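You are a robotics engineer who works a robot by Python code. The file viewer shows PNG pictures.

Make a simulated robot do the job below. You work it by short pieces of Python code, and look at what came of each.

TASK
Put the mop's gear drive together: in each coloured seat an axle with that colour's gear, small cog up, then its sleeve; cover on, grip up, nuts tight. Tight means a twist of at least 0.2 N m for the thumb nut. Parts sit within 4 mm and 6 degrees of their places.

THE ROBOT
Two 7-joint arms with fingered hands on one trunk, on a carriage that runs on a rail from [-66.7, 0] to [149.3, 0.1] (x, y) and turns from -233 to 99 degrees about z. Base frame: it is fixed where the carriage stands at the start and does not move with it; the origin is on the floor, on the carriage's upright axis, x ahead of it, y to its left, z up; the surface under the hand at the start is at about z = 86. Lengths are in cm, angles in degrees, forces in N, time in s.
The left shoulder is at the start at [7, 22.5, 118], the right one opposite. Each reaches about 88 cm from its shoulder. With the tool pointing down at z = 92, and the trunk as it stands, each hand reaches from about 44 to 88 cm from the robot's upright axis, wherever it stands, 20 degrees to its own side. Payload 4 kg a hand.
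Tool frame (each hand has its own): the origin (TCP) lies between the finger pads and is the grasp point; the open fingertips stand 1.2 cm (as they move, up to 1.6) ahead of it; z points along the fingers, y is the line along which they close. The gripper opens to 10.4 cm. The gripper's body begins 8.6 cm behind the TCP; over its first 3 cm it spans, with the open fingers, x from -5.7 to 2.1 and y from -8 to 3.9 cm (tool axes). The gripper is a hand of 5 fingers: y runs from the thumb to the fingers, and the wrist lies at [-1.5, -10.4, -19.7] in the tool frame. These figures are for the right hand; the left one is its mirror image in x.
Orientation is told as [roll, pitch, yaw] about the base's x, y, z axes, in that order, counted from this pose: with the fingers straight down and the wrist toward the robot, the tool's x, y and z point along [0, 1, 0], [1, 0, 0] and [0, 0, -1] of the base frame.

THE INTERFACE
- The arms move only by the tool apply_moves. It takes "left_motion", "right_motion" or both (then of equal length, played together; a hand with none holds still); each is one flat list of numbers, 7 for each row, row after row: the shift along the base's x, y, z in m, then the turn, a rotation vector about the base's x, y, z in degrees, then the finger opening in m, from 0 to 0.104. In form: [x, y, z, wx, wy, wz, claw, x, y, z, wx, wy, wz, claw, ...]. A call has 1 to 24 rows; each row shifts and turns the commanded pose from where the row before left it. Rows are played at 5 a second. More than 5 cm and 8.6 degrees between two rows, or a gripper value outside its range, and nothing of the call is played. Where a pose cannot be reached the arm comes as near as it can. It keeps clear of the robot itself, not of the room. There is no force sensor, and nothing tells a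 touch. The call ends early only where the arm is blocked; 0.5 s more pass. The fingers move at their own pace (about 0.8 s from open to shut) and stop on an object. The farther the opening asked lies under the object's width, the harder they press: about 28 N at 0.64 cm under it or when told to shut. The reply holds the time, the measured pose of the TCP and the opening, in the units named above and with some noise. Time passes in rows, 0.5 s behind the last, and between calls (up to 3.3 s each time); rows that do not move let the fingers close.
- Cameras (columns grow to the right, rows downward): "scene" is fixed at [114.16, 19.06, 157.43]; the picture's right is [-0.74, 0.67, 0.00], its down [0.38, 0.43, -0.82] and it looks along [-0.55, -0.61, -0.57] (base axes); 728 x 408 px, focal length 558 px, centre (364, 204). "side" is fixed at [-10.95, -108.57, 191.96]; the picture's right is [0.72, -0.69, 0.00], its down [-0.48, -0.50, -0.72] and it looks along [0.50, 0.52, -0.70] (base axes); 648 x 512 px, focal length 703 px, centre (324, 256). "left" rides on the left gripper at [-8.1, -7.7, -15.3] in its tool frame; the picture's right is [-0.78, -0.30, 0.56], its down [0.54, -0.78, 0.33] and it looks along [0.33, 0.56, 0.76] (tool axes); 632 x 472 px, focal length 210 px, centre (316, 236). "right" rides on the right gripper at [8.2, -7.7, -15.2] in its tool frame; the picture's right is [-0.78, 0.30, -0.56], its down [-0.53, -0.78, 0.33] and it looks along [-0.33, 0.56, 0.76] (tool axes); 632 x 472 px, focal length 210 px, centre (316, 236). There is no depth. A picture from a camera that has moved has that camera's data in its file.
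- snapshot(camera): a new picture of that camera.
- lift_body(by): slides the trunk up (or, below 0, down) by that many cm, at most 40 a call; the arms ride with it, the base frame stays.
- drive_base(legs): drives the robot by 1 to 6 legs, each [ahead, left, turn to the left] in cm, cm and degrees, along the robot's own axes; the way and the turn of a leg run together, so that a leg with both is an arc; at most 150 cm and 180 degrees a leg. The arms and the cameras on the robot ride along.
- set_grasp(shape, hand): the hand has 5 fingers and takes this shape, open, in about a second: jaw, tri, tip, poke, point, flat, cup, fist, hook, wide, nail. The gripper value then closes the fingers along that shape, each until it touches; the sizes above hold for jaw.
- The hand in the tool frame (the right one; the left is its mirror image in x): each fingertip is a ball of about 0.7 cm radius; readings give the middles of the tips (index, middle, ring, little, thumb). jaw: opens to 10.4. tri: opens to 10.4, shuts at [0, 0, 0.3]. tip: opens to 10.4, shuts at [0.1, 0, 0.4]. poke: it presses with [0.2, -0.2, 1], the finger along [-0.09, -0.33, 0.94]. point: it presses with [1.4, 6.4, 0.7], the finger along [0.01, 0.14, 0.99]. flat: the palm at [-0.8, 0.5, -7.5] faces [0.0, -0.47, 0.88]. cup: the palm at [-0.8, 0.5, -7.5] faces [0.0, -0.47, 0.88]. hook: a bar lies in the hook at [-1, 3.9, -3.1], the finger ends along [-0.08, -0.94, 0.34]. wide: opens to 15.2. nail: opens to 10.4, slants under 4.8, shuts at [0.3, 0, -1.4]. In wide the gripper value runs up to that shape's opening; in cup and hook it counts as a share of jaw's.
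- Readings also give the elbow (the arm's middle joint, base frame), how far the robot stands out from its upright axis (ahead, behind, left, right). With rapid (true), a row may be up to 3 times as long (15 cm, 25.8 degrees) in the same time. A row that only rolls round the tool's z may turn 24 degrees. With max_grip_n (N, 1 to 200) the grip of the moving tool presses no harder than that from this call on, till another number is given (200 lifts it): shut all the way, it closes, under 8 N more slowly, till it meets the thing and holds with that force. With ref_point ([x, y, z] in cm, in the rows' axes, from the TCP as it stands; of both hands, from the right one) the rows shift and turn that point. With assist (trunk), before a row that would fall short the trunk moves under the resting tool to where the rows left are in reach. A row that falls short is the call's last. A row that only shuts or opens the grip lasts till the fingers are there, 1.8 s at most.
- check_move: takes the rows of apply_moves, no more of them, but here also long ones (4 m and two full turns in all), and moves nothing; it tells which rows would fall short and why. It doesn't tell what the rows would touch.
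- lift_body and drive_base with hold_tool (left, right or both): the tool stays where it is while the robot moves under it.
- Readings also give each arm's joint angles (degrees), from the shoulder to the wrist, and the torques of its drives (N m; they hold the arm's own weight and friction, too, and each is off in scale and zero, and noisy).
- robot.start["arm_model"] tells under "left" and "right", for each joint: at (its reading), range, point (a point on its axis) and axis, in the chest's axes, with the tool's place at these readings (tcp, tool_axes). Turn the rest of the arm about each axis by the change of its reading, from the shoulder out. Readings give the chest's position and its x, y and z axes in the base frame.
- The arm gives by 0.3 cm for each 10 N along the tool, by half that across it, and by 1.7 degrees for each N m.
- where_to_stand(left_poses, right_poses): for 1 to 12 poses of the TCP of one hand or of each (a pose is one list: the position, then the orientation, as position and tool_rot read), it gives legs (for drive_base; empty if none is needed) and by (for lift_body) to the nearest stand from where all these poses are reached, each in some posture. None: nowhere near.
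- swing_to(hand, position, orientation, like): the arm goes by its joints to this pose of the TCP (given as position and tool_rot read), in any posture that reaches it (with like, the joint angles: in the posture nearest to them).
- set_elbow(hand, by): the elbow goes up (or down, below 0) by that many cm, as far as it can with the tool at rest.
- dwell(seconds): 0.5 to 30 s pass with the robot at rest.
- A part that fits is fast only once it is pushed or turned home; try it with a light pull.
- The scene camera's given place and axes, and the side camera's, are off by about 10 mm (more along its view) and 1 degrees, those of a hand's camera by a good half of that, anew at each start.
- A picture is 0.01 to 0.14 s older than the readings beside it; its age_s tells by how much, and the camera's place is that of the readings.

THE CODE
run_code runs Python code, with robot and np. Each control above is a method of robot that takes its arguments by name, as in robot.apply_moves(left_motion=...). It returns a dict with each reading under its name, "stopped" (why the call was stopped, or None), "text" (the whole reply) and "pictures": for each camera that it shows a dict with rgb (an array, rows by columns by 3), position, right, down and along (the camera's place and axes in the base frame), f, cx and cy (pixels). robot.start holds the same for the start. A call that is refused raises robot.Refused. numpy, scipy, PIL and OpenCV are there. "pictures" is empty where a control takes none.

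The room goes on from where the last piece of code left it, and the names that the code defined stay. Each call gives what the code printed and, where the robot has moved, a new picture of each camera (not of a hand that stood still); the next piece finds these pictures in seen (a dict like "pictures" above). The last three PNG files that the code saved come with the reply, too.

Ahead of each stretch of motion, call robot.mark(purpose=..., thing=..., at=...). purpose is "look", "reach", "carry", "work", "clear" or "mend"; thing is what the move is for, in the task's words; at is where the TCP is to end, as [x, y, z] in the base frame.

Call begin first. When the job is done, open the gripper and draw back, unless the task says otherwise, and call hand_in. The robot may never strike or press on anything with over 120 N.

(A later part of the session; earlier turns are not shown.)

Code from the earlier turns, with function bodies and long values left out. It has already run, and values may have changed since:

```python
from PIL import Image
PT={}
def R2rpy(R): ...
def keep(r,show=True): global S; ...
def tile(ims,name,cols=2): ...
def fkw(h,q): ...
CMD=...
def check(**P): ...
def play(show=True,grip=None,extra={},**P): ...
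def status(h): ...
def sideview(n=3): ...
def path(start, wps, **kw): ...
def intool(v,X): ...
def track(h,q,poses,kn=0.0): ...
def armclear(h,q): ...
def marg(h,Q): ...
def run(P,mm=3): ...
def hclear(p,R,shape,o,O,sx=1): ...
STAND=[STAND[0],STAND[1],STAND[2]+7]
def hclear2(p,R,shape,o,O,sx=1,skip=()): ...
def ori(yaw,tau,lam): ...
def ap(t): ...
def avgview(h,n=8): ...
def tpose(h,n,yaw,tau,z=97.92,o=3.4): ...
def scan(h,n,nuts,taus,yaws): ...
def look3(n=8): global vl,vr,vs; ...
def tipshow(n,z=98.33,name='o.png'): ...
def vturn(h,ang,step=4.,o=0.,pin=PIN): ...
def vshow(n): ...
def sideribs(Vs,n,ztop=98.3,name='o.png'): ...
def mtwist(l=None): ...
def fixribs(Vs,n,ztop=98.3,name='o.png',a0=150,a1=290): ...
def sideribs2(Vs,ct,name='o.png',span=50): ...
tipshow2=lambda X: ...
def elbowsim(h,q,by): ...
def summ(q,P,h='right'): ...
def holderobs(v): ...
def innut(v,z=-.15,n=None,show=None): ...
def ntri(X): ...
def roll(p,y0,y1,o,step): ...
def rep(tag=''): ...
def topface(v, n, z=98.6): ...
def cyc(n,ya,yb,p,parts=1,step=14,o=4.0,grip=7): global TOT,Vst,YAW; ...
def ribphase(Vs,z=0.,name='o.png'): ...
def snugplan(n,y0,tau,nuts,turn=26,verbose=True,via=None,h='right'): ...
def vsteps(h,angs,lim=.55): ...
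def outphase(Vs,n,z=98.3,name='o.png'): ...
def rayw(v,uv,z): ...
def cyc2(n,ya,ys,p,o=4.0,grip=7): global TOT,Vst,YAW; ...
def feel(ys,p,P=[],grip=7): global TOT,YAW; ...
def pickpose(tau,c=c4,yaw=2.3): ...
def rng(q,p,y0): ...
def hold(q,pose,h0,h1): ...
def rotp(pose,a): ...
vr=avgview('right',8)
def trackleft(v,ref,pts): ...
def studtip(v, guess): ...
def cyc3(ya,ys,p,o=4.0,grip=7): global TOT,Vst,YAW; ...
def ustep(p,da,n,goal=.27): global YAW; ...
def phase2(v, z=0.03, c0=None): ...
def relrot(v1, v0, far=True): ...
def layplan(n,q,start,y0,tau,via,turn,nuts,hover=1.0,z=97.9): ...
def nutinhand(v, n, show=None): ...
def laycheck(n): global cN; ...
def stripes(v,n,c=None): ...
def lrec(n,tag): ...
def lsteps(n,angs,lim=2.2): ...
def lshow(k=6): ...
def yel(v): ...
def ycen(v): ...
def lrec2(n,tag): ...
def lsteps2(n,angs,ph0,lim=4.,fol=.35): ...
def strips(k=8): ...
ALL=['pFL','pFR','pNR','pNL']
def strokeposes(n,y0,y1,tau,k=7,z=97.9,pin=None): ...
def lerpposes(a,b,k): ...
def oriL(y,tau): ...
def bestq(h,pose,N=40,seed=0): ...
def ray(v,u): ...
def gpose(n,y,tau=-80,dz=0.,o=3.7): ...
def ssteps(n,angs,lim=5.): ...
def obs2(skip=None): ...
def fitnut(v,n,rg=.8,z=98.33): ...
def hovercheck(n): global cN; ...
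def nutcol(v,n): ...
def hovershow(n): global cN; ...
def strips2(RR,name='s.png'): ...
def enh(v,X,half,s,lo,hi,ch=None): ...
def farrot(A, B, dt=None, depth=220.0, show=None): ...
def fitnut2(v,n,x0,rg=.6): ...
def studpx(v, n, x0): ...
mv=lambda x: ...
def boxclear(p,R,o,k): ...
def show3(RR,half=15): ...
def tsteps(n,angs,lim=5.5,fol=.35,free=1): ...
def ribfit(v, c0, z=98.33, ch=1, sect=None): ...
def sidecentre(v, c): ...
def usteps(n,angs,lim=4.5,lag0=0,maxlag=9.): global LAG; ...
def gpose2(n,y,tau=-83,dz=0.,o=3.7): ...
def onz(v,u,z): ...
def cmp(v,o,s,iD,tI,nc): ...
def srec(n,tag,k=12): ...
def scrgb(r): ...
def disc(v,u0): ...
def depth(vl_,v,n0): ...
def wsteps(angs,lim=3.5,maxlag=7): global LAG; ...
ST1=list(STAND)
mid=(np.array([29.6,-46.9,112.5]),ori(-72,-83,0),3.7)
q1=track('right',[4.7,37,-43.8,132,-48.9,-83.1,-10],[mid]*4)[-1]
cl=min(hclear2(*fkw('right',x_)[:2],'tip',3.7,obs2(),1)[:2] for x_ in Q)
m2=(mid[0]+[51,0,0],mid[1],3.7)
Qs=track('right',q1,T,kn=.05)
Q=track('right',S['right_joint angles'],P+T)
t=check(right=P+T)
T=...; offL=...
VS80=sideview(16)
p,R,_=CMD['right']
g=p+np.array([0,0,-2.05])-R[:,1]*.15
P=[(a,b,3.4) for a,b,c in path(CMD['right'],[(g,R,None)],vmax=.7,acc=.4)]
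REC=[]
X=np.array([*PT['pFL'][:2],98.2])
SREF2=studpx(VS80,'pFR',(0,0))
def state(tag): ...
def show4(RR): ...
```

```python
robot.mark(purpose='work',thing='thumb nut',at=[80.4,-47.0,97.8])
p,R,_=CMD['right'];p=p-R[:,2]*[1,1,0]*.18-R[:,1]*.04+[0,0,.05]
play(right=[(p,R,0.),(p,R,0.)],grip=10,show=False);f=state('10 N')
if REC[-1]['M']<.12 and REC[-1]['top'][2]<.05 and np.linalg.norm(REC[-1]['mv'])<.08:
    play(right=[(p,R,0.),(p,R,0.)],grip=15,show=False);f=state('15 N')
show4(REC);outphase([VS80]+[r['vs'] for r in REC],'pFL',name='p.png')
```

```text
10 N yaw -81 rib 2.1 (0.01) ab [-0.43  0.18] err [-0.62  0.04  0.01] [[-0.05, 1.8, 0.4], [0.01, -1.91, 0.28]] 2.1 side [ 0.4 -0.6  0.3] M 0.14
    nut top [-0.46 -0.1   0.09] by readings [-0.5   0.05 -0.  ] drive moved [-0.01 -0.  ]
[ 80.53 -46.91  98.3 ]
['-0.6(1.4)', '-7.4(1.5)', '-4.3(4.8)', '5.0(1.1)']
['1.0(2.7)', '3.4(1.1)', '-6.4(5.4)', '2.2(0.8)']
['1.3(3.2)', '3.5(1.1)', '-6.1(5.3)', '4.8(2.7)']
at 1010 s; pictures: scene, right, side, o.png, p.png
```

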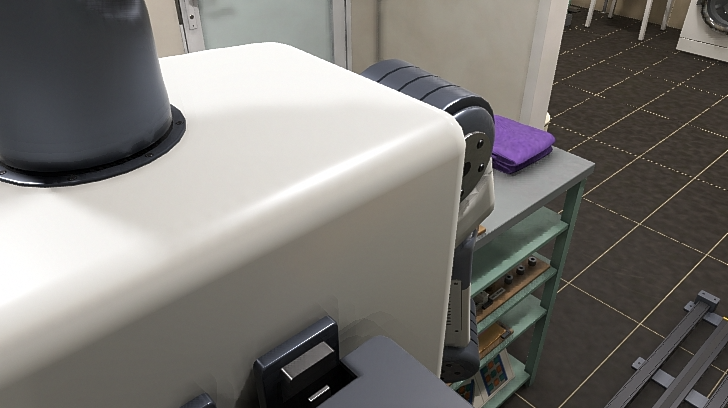

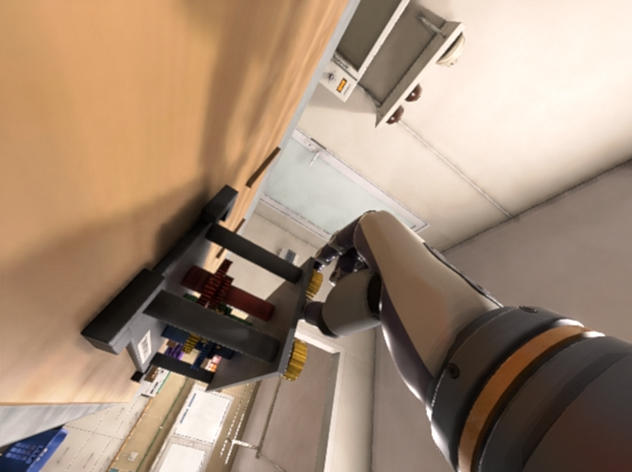

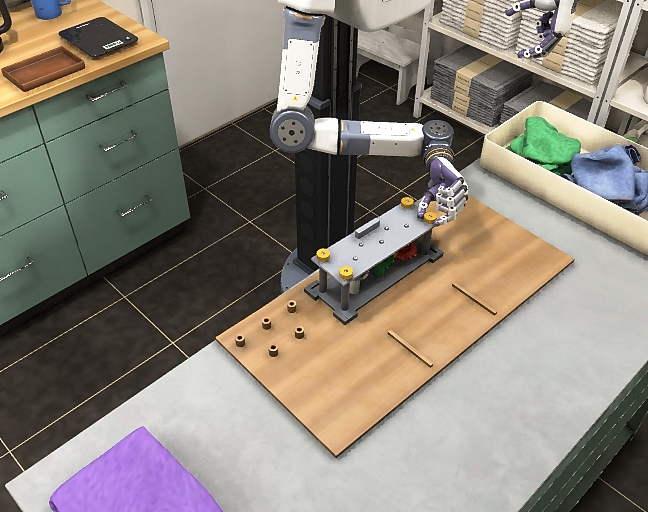

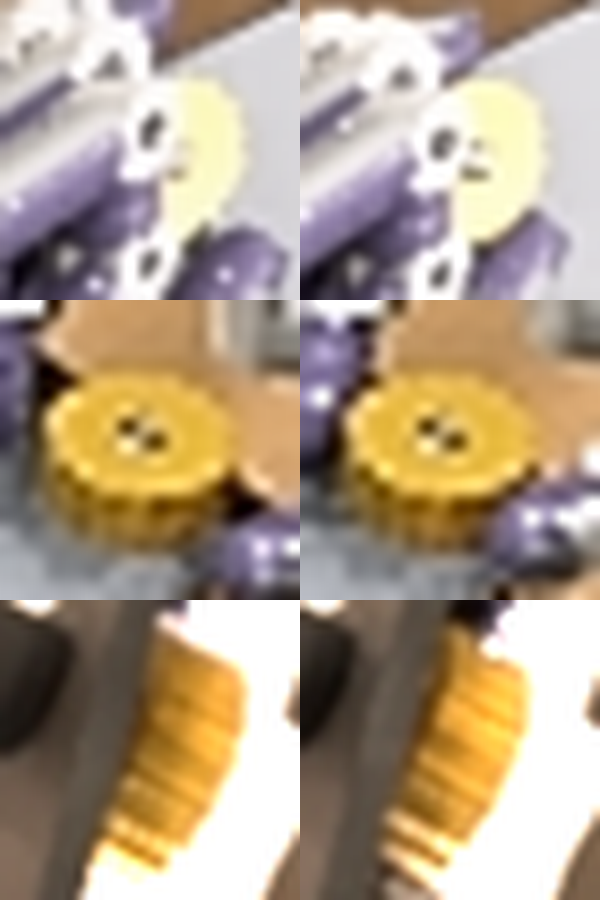

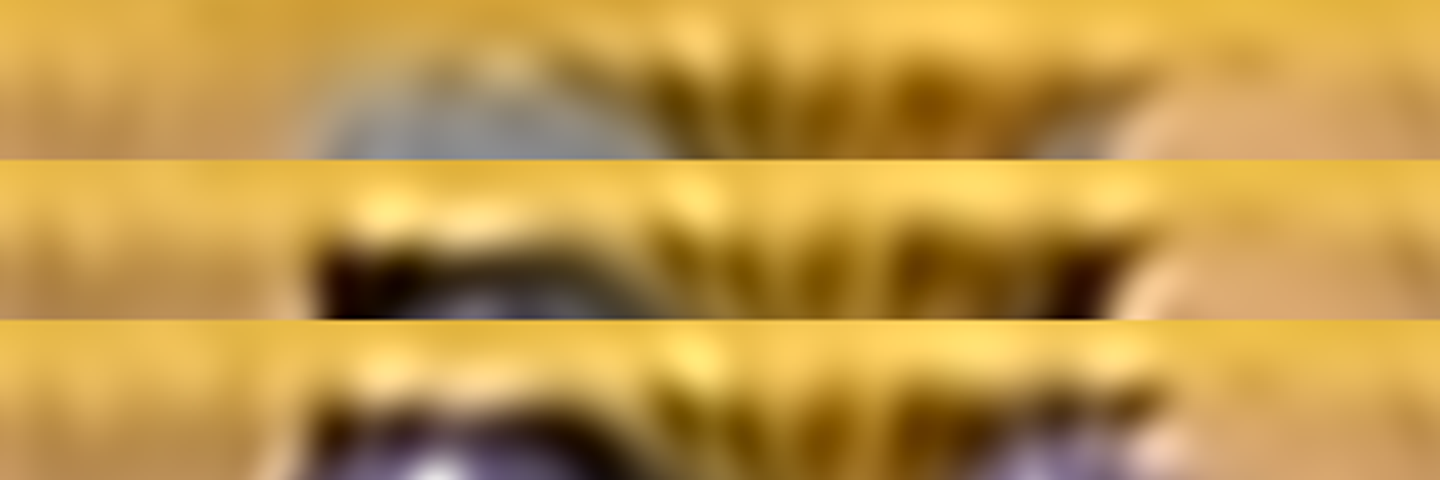

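```python
p,R,_=CMD['right'];h=R[:,2]*[1,1,0]
play(right=[(p,R,3.1),(p+h*.14,R,3.1)],show=False);f=state('eased')
z=(REC[-1]['top'][2]+intool(REC[-1]['v'],[*PT['pFL'][:2],98.33])[2])/2;print('depth',round(z,2))
if -.36<z<-.1:
    p=CMD['right'][0];play(right=[(p,R,0.),(p,R,0.)],grip=10,show=False);f=state('10 N')
    if REC[-1]['M']<.12 and REC[-1]['top'][2]<0 and np.linalg.norm(REC[-1]['mv'])<.08:
        play(right=[(p,R,0.),(p,R,0.)],grip=15,show=False);f=state('15 N')
show4(REC[-3:]);outphase([VS80]+[r['vs'] for r in REC[-3:]],'pFL',name='p.png')
```

```text
eased yaw -81 rib 4.9 (0.02) ab [-0.47  0.26] err [-0.68  0.18  0.05] [[-0.04, 2.35, 0.39], [-0.01, -2.29, 0.22]] 3.02 side [ 0.4  0.2 -0.1] M -0.05
    nut top [-0.49  0.01 -0.03] by readings [-0.61  0.15 -0.15] drive moved [0. 0.]
depth -0.09
[ 80.53 -46.91  98.3 ]
['-0.6(1.4)', '-7.4(1.5)', '-4.3(4.8)', '5.0(1.1)']
['1.0(2.7)', '3.4(1.1)', '-6.4(5.4)', '2.2(0.8)']
['1.3(3.2)', '3.5(1.1)', '-6.1(5.3)', '4.8(2.7)']
['-0.2(2.4)', '3.3(0.8)', '-5.4(5.3)', '3.0(0.9)']
at 1011 s; pictures: scene, right, side, o.png, p.png
```

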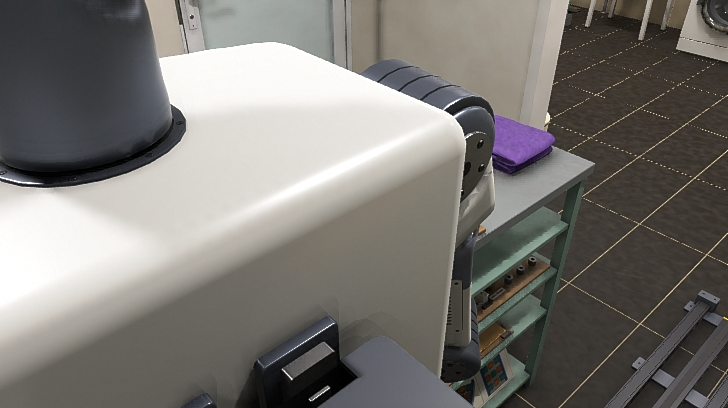

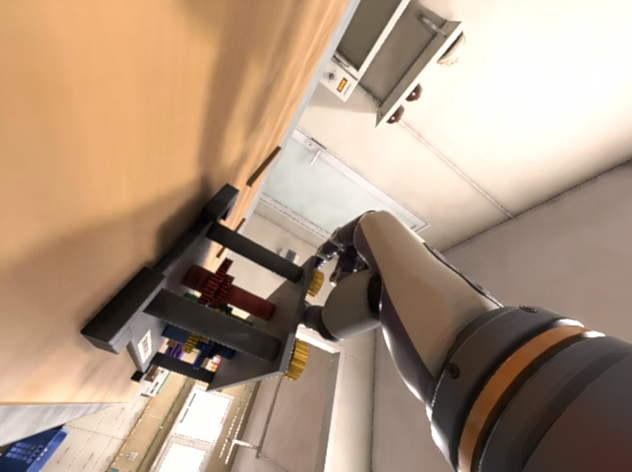

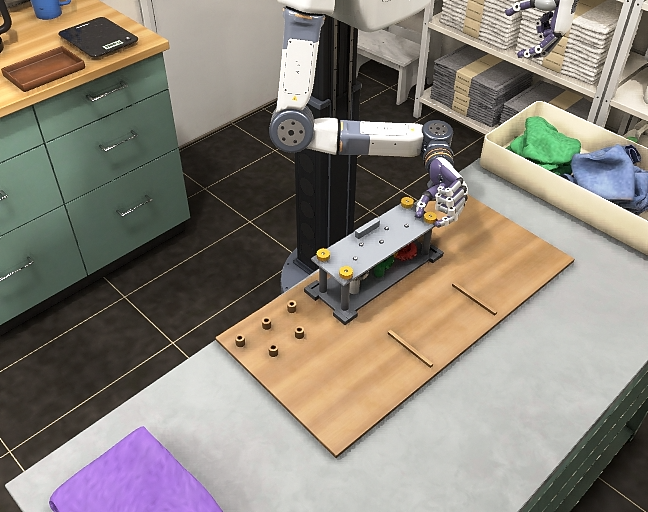

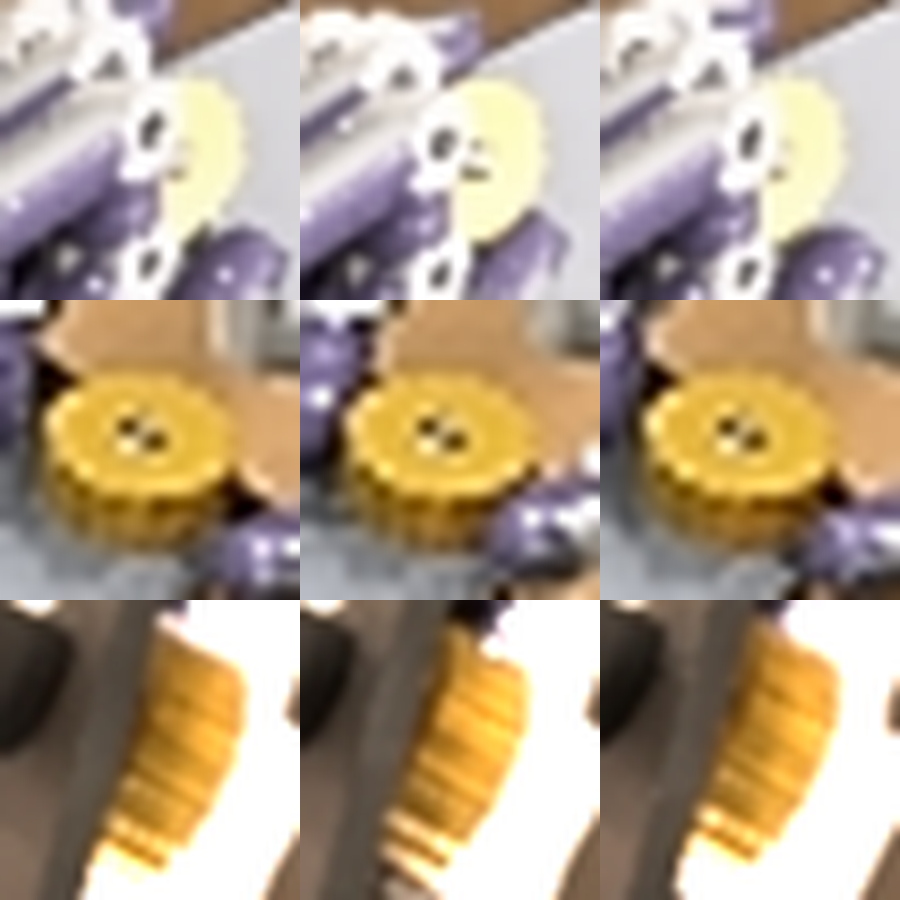

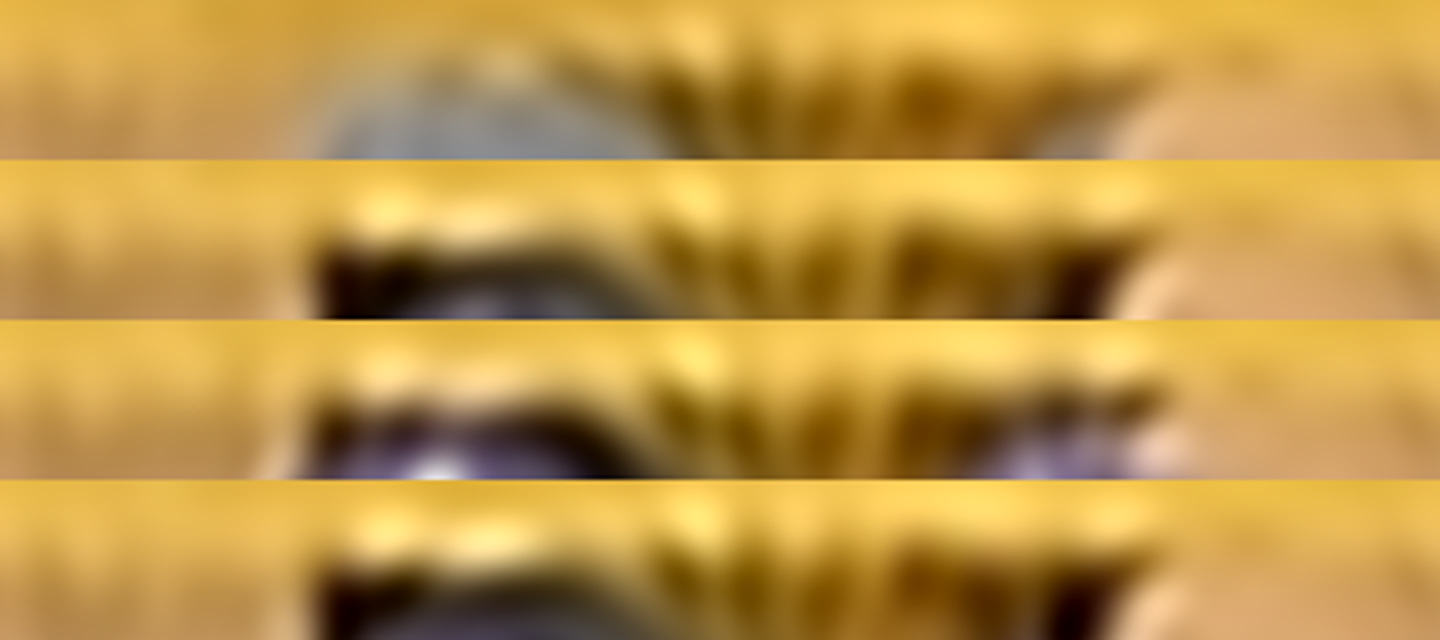

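```python
p,R,_=CMD['right'];p=p+h*.09+R[:,1]*.04
play(right=[(p,R,0.),(p,R,0.)],grip=10,show=False);f=state('10 N')
if REC[-1]['M']<.15 and REC[-1]['top'][2]<0.02 and np.linalg.norm(REC[-1]['mv'])<.08:
    play(right=[(p,R,0.),(p,R,0.)],grip=15,show=False);f=state('15 N')
show4(REC[-3:]);outphase([VS80]+[r['vs'] for r in REC[-3:]],'pFL',name='p.png')
```

```text
10 N yaw -81 rib 3.0 (0.02) ab [-0.58  0.31] err [-0.71  0.23  0.05] [[0.07, 1.45, 0.43], [-0.02, -1.62, 0.31]] 1.63 side [ 0.7  1.3 -0.7] M -0.34
    nut top [-0.44 -0.05 -0.21] by readings [-0.6   0.12 -0.38] drive moved [-0.   -0.02]
15 N yaw -81 rib 20.4 (0.02) ab [-0.71  0.34] err [-0.8   0.08  0.01] [[-0.01, 1.56, 0.28], [0.0, -1.53, 0.27]] 1.76 side [ 1.   1.9 -1.1] M -0.49
    nut top [-0.43 -0.03 -0.35] by readings [-0.52  0.15 -0.48] drive moved [ 0.02 -0.02]
[ 80.53 -46.91  98.3 ]
['-0.6(1.4)', '-7.4(1.5)', '-4.3(4.8)', '5.0(1.1)']
['-0.2(2.4)', '3.3(0.8)', '-5.4(5.3)', '3.0(0.9)']
['0.9(3.2)', '1.7(0.7)', '-6.4(7.0)', '5.5(2.1)']
['-0.6(2.6)', '10.9(1.3)', '-5.0(6.3)', '5.7(2.9)']
at 1013 s; pictures: scene, right, side, o.png, p.png
```

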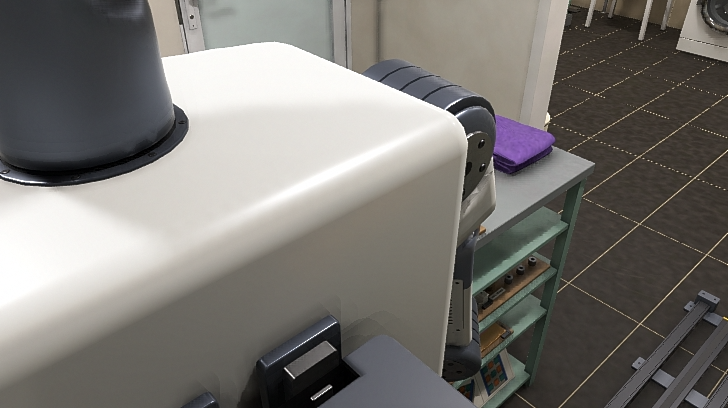

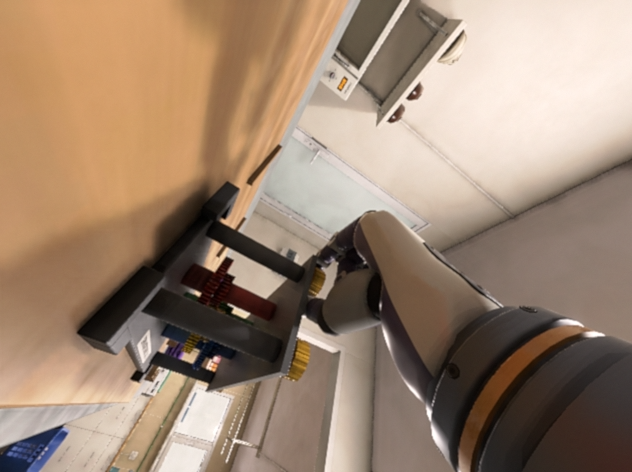

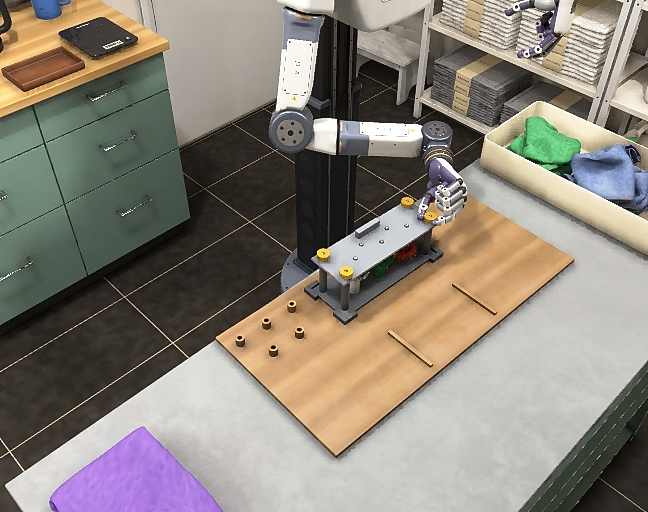

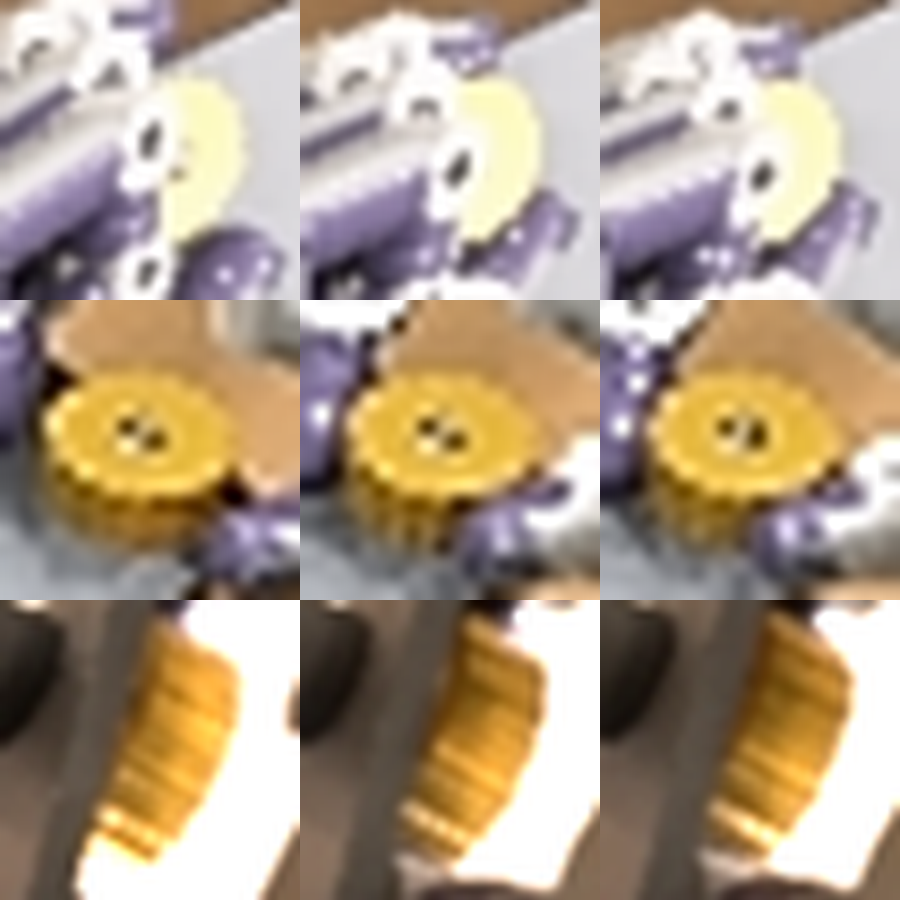

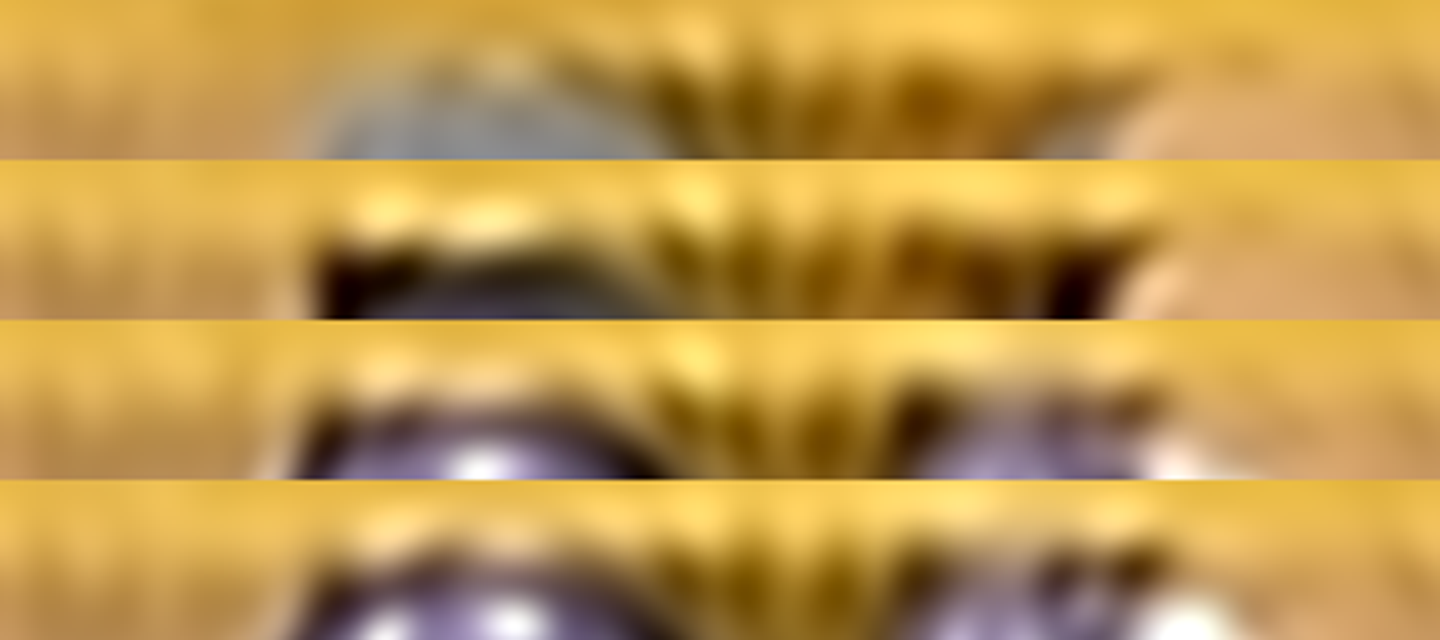

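```python
PIVOT=np.array([.03,0,-.18]);SREF2=studpx(REC[-1]['vs'],'pFR',(0,0));N0_=len(REC)-1
def xsteps(angs,lim=4.5):
    for a in angs:
        P=vturn('right',a,step=2.1,pin=PIVOT)
        if not check(right=P).startswith('every row'): print('out of reach');return False
        play(right=P,show=False);f=state('turn');T=np.array(S['right_fingertips'])[[0,4]];r=REC[-1]
        if np.linalg.norm(f)>lim or T[0,1]-T[1,1]<2.0 or np.abs(T[:,0]).max()>.5 or T[1,0]-r['top'][0]<.15 or np.linalg.norm(r['mv'])>.15 or r['M']>.3: print('stop');return False
    return True
xsteps([4,4,4]);show4(REC[N0_:]);outphase([VS80]+[r['vs'] for r in REC[N0_:]],'pFL',name='p.png');strips2(REC[N0_:])
```

```text
turn yaw -85 rib 1.5 (0.02) ab [-0.64  0.33] err [-0.78  0.08  0.  ] [[-0.01, 1.43, 0.25], [0.0, -1.53, 0.27]] 1.77 side [ 1.1  1.4 -0.8] M -0.37
    nut top [-0.47 -0.02 -0.24] by readings [-0.57  0.13 -0.36] drive moved [0.01 0.  ]
turn yaw -89 rib 2.8 (0.02) ab [-0.58  0.32] err [-0.75  0.08  0.  ] [[-0.01, 1.43, 0.25], [0.0, -1.53, 0.27]] 1.72 side [ 1.3  1.3 -0.8] M -0.36
    nut top [-0.37 -0.12 -0.38] by readings [-0.57  0.04 -0.57] drive moved [0.02 0.  ]
turn yaw -93 rib 3.5 (0.02) ab [-0.58  0.34] err [-0.8   0.09 -0.01] [[-0.01, 1.43, 0.25], [0.0, -1.53, 0.27]] 1.71 side [ 1.1  1.1 -0.7] M -0.30
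    nut top [-0.37 -0.08 -0.41] by readings [-0.53 -0.02 -0.52] drive moved [0.04 0.  ]
[ 80.53 -46.91  98.3 ]
['-0.6(1.4)', '-7.4(1.5)', '-4.3(4.8)', '5.0(1.1)']
['-0.6(2.6)', '10.9(1.3)', '-5.0(6.3)', '5.7(2.9)']
['-1.0(3.6)', '8.3(1.1)', '-5.2(6.4)', '4.3(2.1)']
['-4.2(1.0)', '6.9(1.5)', '-0.7(2.6)', '5.1(3.5)']
['-3.8(3.4)', '6.3(1.5)', '-2.7(3.7)', '6.2(1.6)']
at 1016 s; pictures: scene, right, side, o.png, p.png, s.png
```

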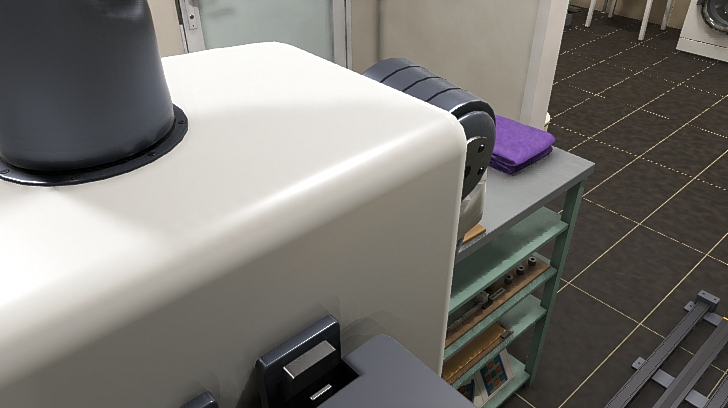

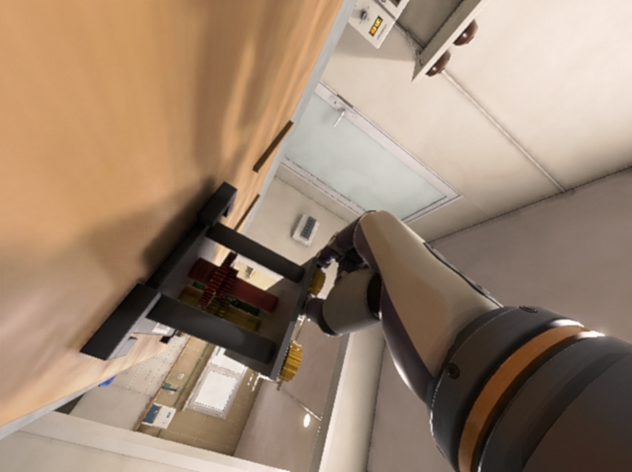

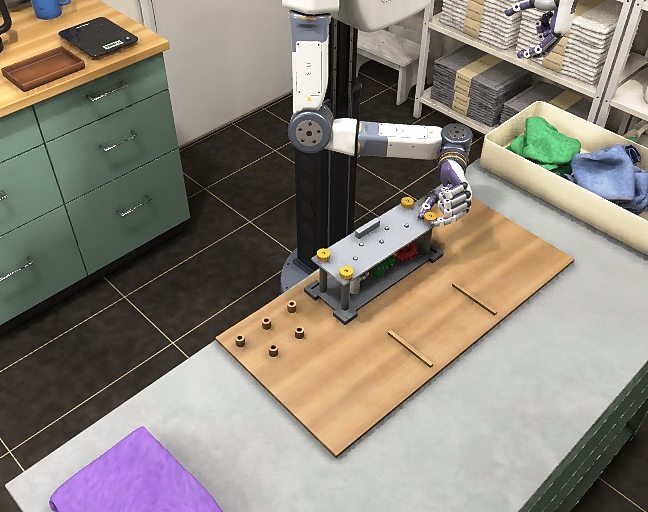

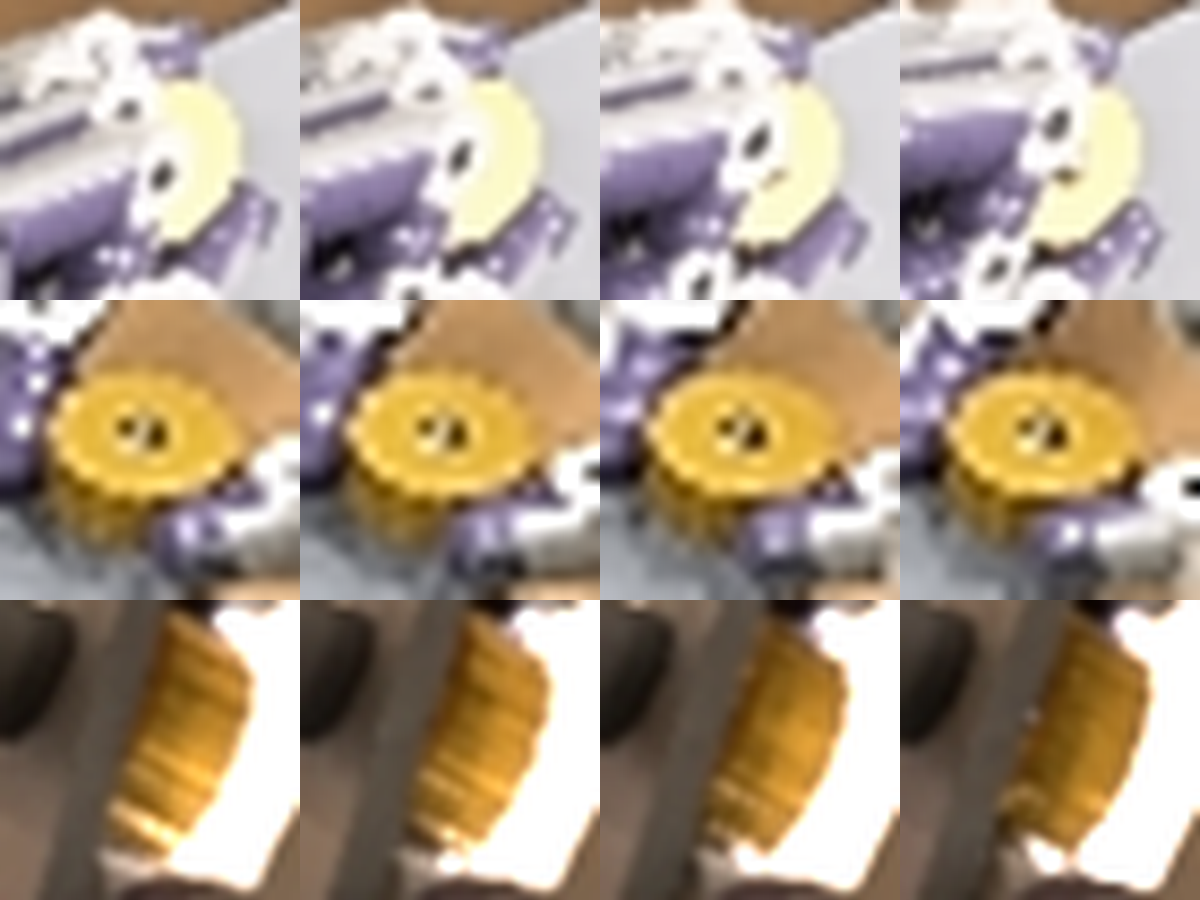

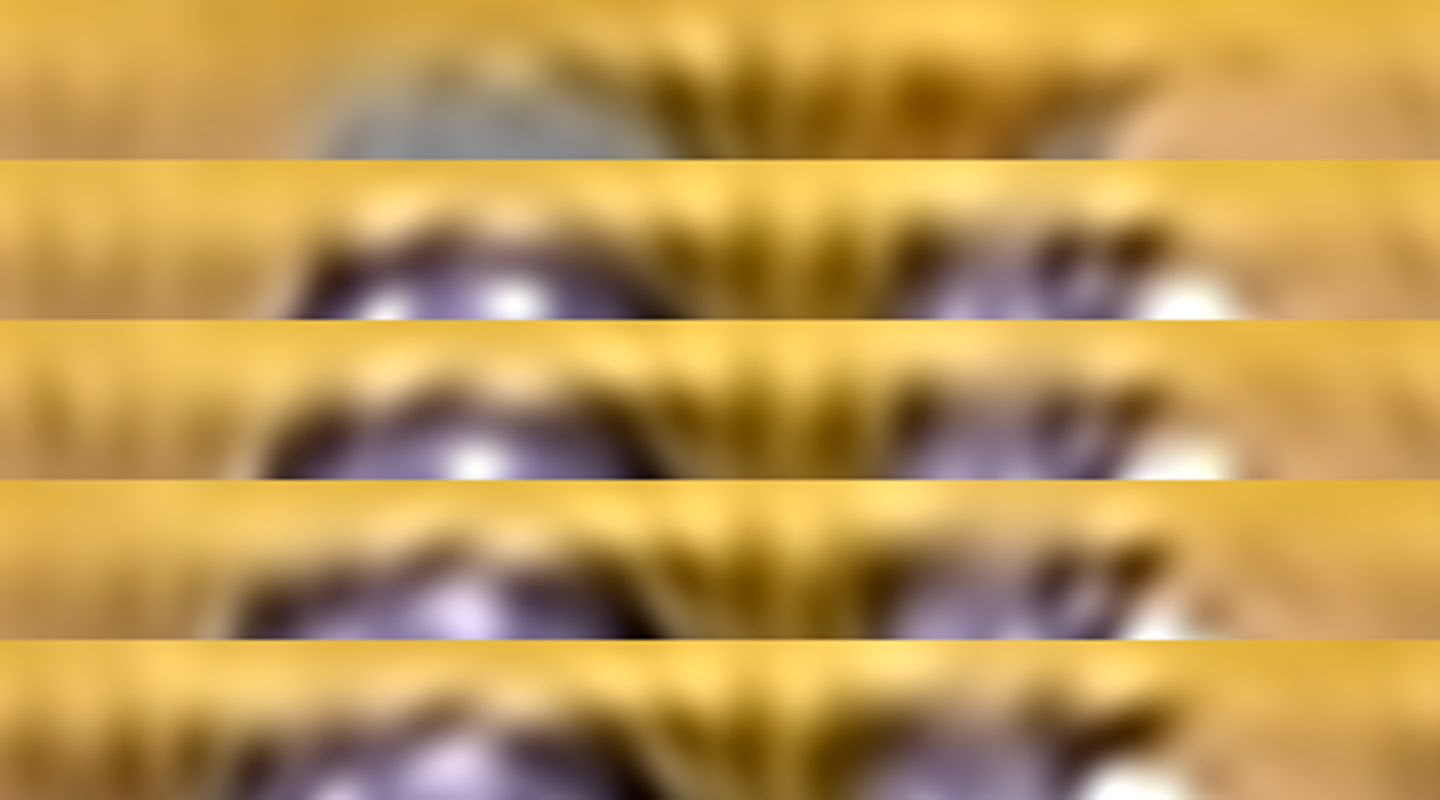

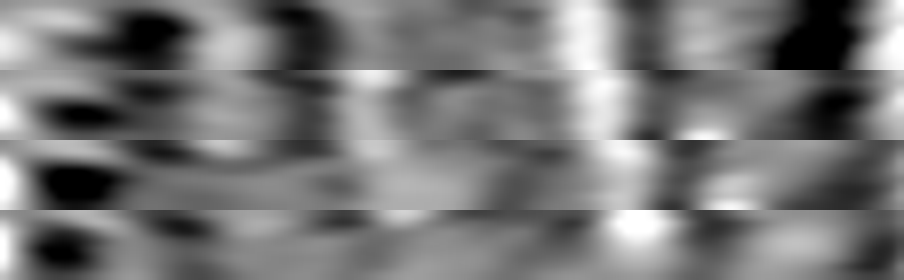

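```python
import inspect
print(status('right'))
```

```text
t 1015.5 right pos [ 80.09 -46.98  97.81] err [-0.8   0.09 -0.01] rot [-83.1, -0.1, -92.8] rerr [-0.09  0.1   0.2 ] open 1.71 
  tips [[-0.01, 1.43, 0.25], [-0.81, -0.23, -5.9], [-2.52, -0.38, -6.55], [-3.69, -0.56, -6.99], [0.0, -1.53, 0.27]] 
  q [7.3, 13.2, -41.0, 92.4, -69.8, -96.0, 5.6] tau [9.42, -2.93, -0.88, 6.4, -0.52, 0.28, 0.19]
None
at 1016 s; pictures: none, as the robot has not moved
```

```python
robot.mark(purpose="work",thing="thumb nut",at=[80.2,-47.0,97.8])
p,R=CMD['right'][0],CMD['right'][1]
play(right=[(p,R,0),(p,R,0)],grip=20,show=False)
state('20 N')
r=REC[-1];T=np.array(S['right_fingertips'])[[0,4]]
print(T, r['M'])
ok = T[0,1]-T[1,1]>2.0 and r['M']<.3
if ok: xsteps([4,4,4])
show4(REC[-4:])
outphase([VS80]+[r['vs'] for r in REC[-5:]],'pFL',name='p.png')
```

```text
20 N yaw -93 rib 3.3 (0.02) ab [-0.65  0.34] err [-0.79  0.22  0.08] [[-0.1, 1.4, 0.42], [0.0, -1.53, 0.27]] 1.57 side [ 1.6  1.8 -1.1] M -0.48
    nut top [-0.37 -0.05 -0.44] by readings [-0.53  0.01 -0.56] drive moved [0.04 0.  ]
[[-0.1   1.4   0.42]
 [ 0.   -1.53  0.27]] -0.4825463691086037
turn yaw -97 rib 19.5 (0.02) ab [-1.01  0.43] err [-1.04  0.25 -0.01] [[0.1, 1.06, 0.31], [0.0, -1.23, 0.21]] 1.48 side [ 1.7  4.8 -2.6] M -1.25
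    nut top [-0.13  0.03 -1.09] by readings [-0.19  0.25 -1.23] drive moved [0.28 0.02]
stop
[ 80.53 -46.91  98.3 ]
['-0.6(1.4)', '-7.4(1.5)', '-4.3(4.8)', '5.0(1.1)']
['-1.0(3.6)', '8.3(1.1)', '-5.2(6.4)', '4.3(2.1)']
['-4.2(1.0)', '6.9(1.5)', '-0.7(2.6)', '5.1(3.5)']
['-3.8(3.4)', '6.3(1.5)', '-2.7(3.7)', '6.2(1.6)']
['-3.5(2.2)', '7.0(1.3)', '-2.5(6.7)', '1.4(1.8)']
['2.0(3.8)', '-8.7(1.4)', '-10.6(6.1)', '-7.2(5.1)']
at 1018 s; pictures: scene, right, side, o.png, p.png
```

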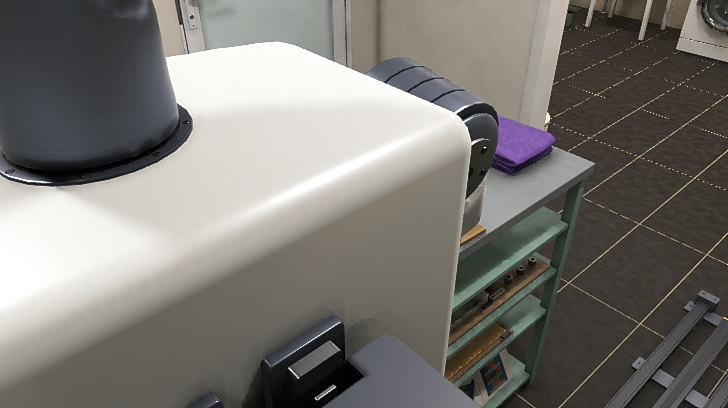

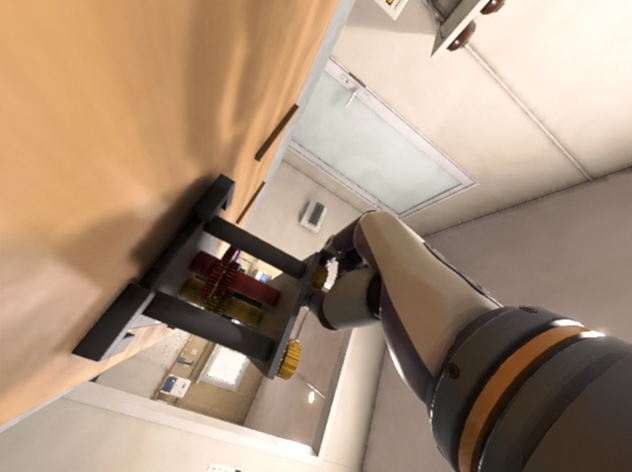

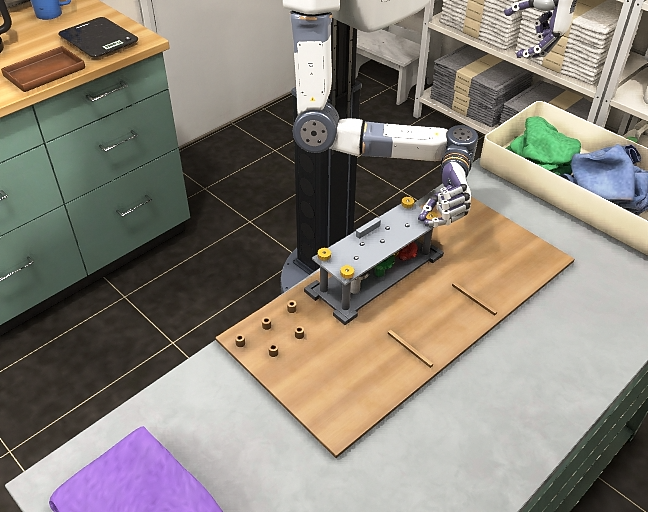

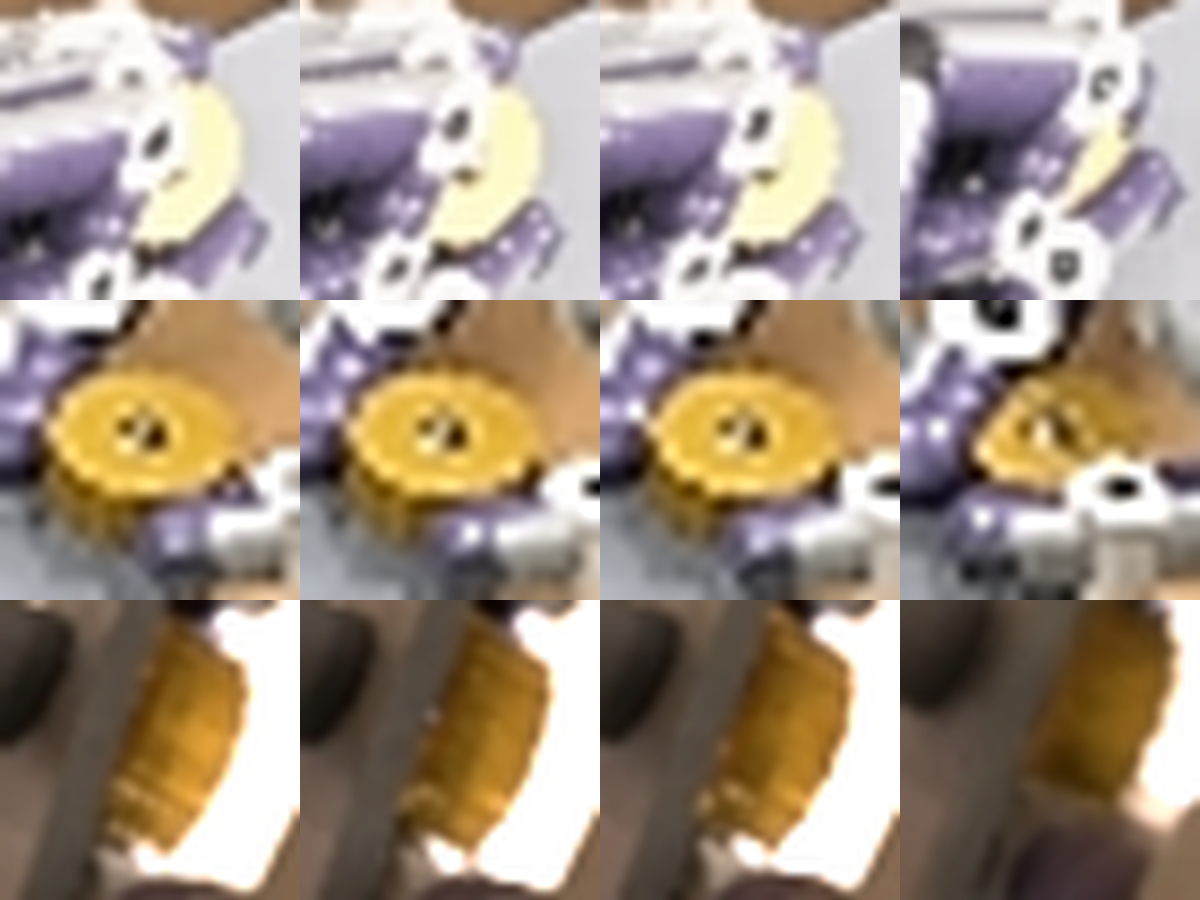

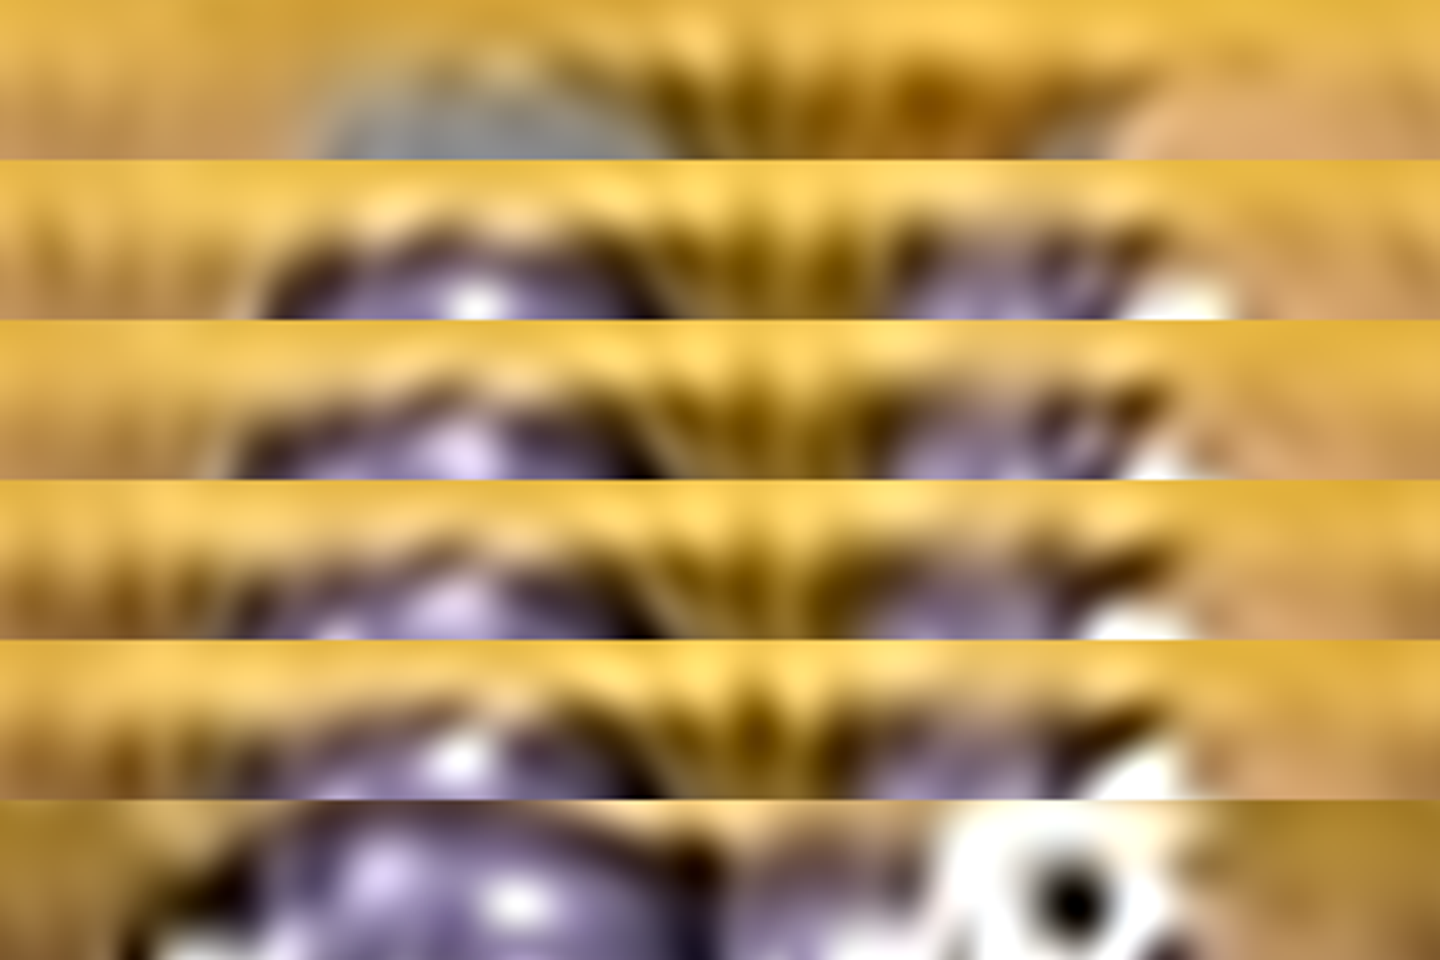

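```python
p,R=CMD['right'][0].copy(),CMD['right'][1].copy()
print(np.round(R-ori(-97,-83,0),3))
st=[p,R,3.4]
W=[(p+np.array([0,0,4.0]),R,None),(np.array([78.,-42.,113.]),ori(-70,-70,0),None)]
P=path(st,W,vmax=3.0,wmax=6,acc=1.0,rnd=1.5)
print(len(P));print(check(right=P))
Q=track('right',S['right_joint angles'],P)
print(Q[-1].round(),marg('right',Q),min(armclear('right',q)[0] for q in Q))
```

```text
[[-0. -0. -0.]
 [-0. -0.  0.]
 [-0.  0.  0.]]
10
every row is in reach
right fingertips at the last pose, as now bent (base frame): [[77.6, -42.5, 112.6], [82.2, -39.9, 115.7], [82.3, -39.6, 117.6], [82.2, -39.4, 118.8], [76.9, -41.0, 112.9]]
[ -3.  31. -32. 142. -45. -91. -17.] 1.8160341225722902 8.77430052396295
at 1018 s; pictures: scene, side
```

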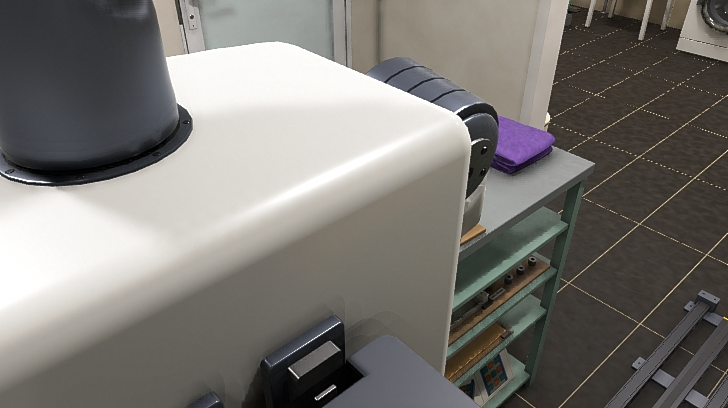

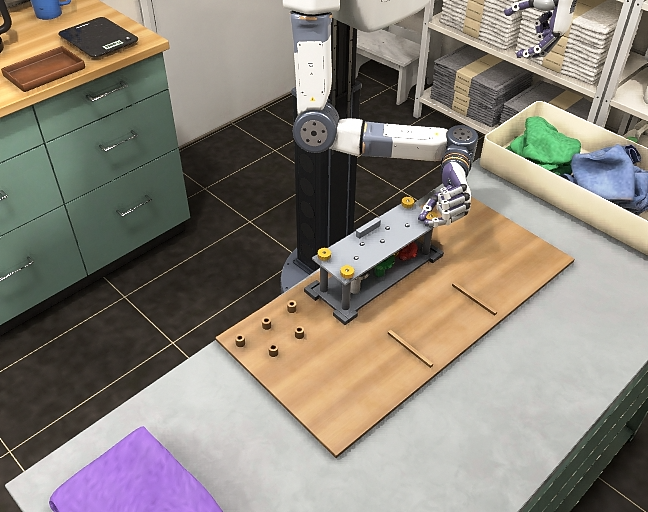

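```python
robot.mark(purpose="clear",thing="thumb nut",at=[81,-49,111])
p,R=CMD['right'][0].copy(),CMD['right'][1].copy()
play(right=[(p,R,3.4)],show=False)
status('right')
T=np.array(S['right_fingertips'])[[0,4]];print(T)
if T[0,1]-T[1,1]>4.2:
    W=[(p+np.array([0,0,4.0]),R,None),(np.array([82.,-49.,111.]),ori(-85,-78,0),6.0)]
    P=path(CMD['right'],W,vmax=3.0,wmax=6,acc=1.0,rnd=1.5)
    print([np.round(a[0],1).tolist()+[a[2]] for a in P])
    run(P)
```

```text
t 1018.8 right pos [ 80.3  -46.87  97.79] err [-0.59  0.19 -0.03] rot [-83.0, 0.0, -97.0] rerr [ 0. -0.  0.] open 3.51 
  tips [[0.01, 2.41, 0.41], [-0.93, -0.46, -4.78], [-2.37, -0.69, -5.65], [-3.6, -0.8, -6.16], [-0.05, -2.48, 0.25]] 
  q [8.9, 10.7, -39.7, 89.5, -70.4, -98.7, 5.5] tau [9.76, -0.35, 0.49, 6.05, -0.66, 0.0, 0.12]
[[ 0.01  2.41  0.41]
 [-0.05 -2.48  0.25]]
[[80.9, -47.1, 98.4, 3.4], [80.9, -47.1, 99.8, 3.4], [81.0, -47.2, 102.1, 6.0], [81.2, -47.6, 104.6, 6.0], [81.5, -48.2, 107.1, 6.0], [81.8, -48.6, 109.2, 6.0], [81.9, -48.9, 110.5, 6.0], [82.0, -49.0, 111.0, 6.0]]
8 [ 12.  14. -39. 115. -62. -97. -17.] marg 14.3 j2 14 clear 8.8 every row is in reach
t 1020.9 right pos [ 81.32 -48.8  110.99] err [-0.68  0.2  -0.01] rot [-78.2, 0.0, -85.1] rerr [-0.02  0.2  -0.1 ] open 5.89 
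  tips [[-0.05, 3.69, 0.43], [-0.86, -0.43, -4.67], [-2.56, -0.71, -5.54], [-3.6, -0.8, -6.16], [-0.07, -3.84, 0.29]] 
  q [12.0, 15.0, -38.0, 115.9, -61.7, -96.8, -17.1] tau [9.95, 0.39, 0.69, 5.95, -0.56, 0.38, 0.13]
at 1021 s; pictures: scene, right, side
```

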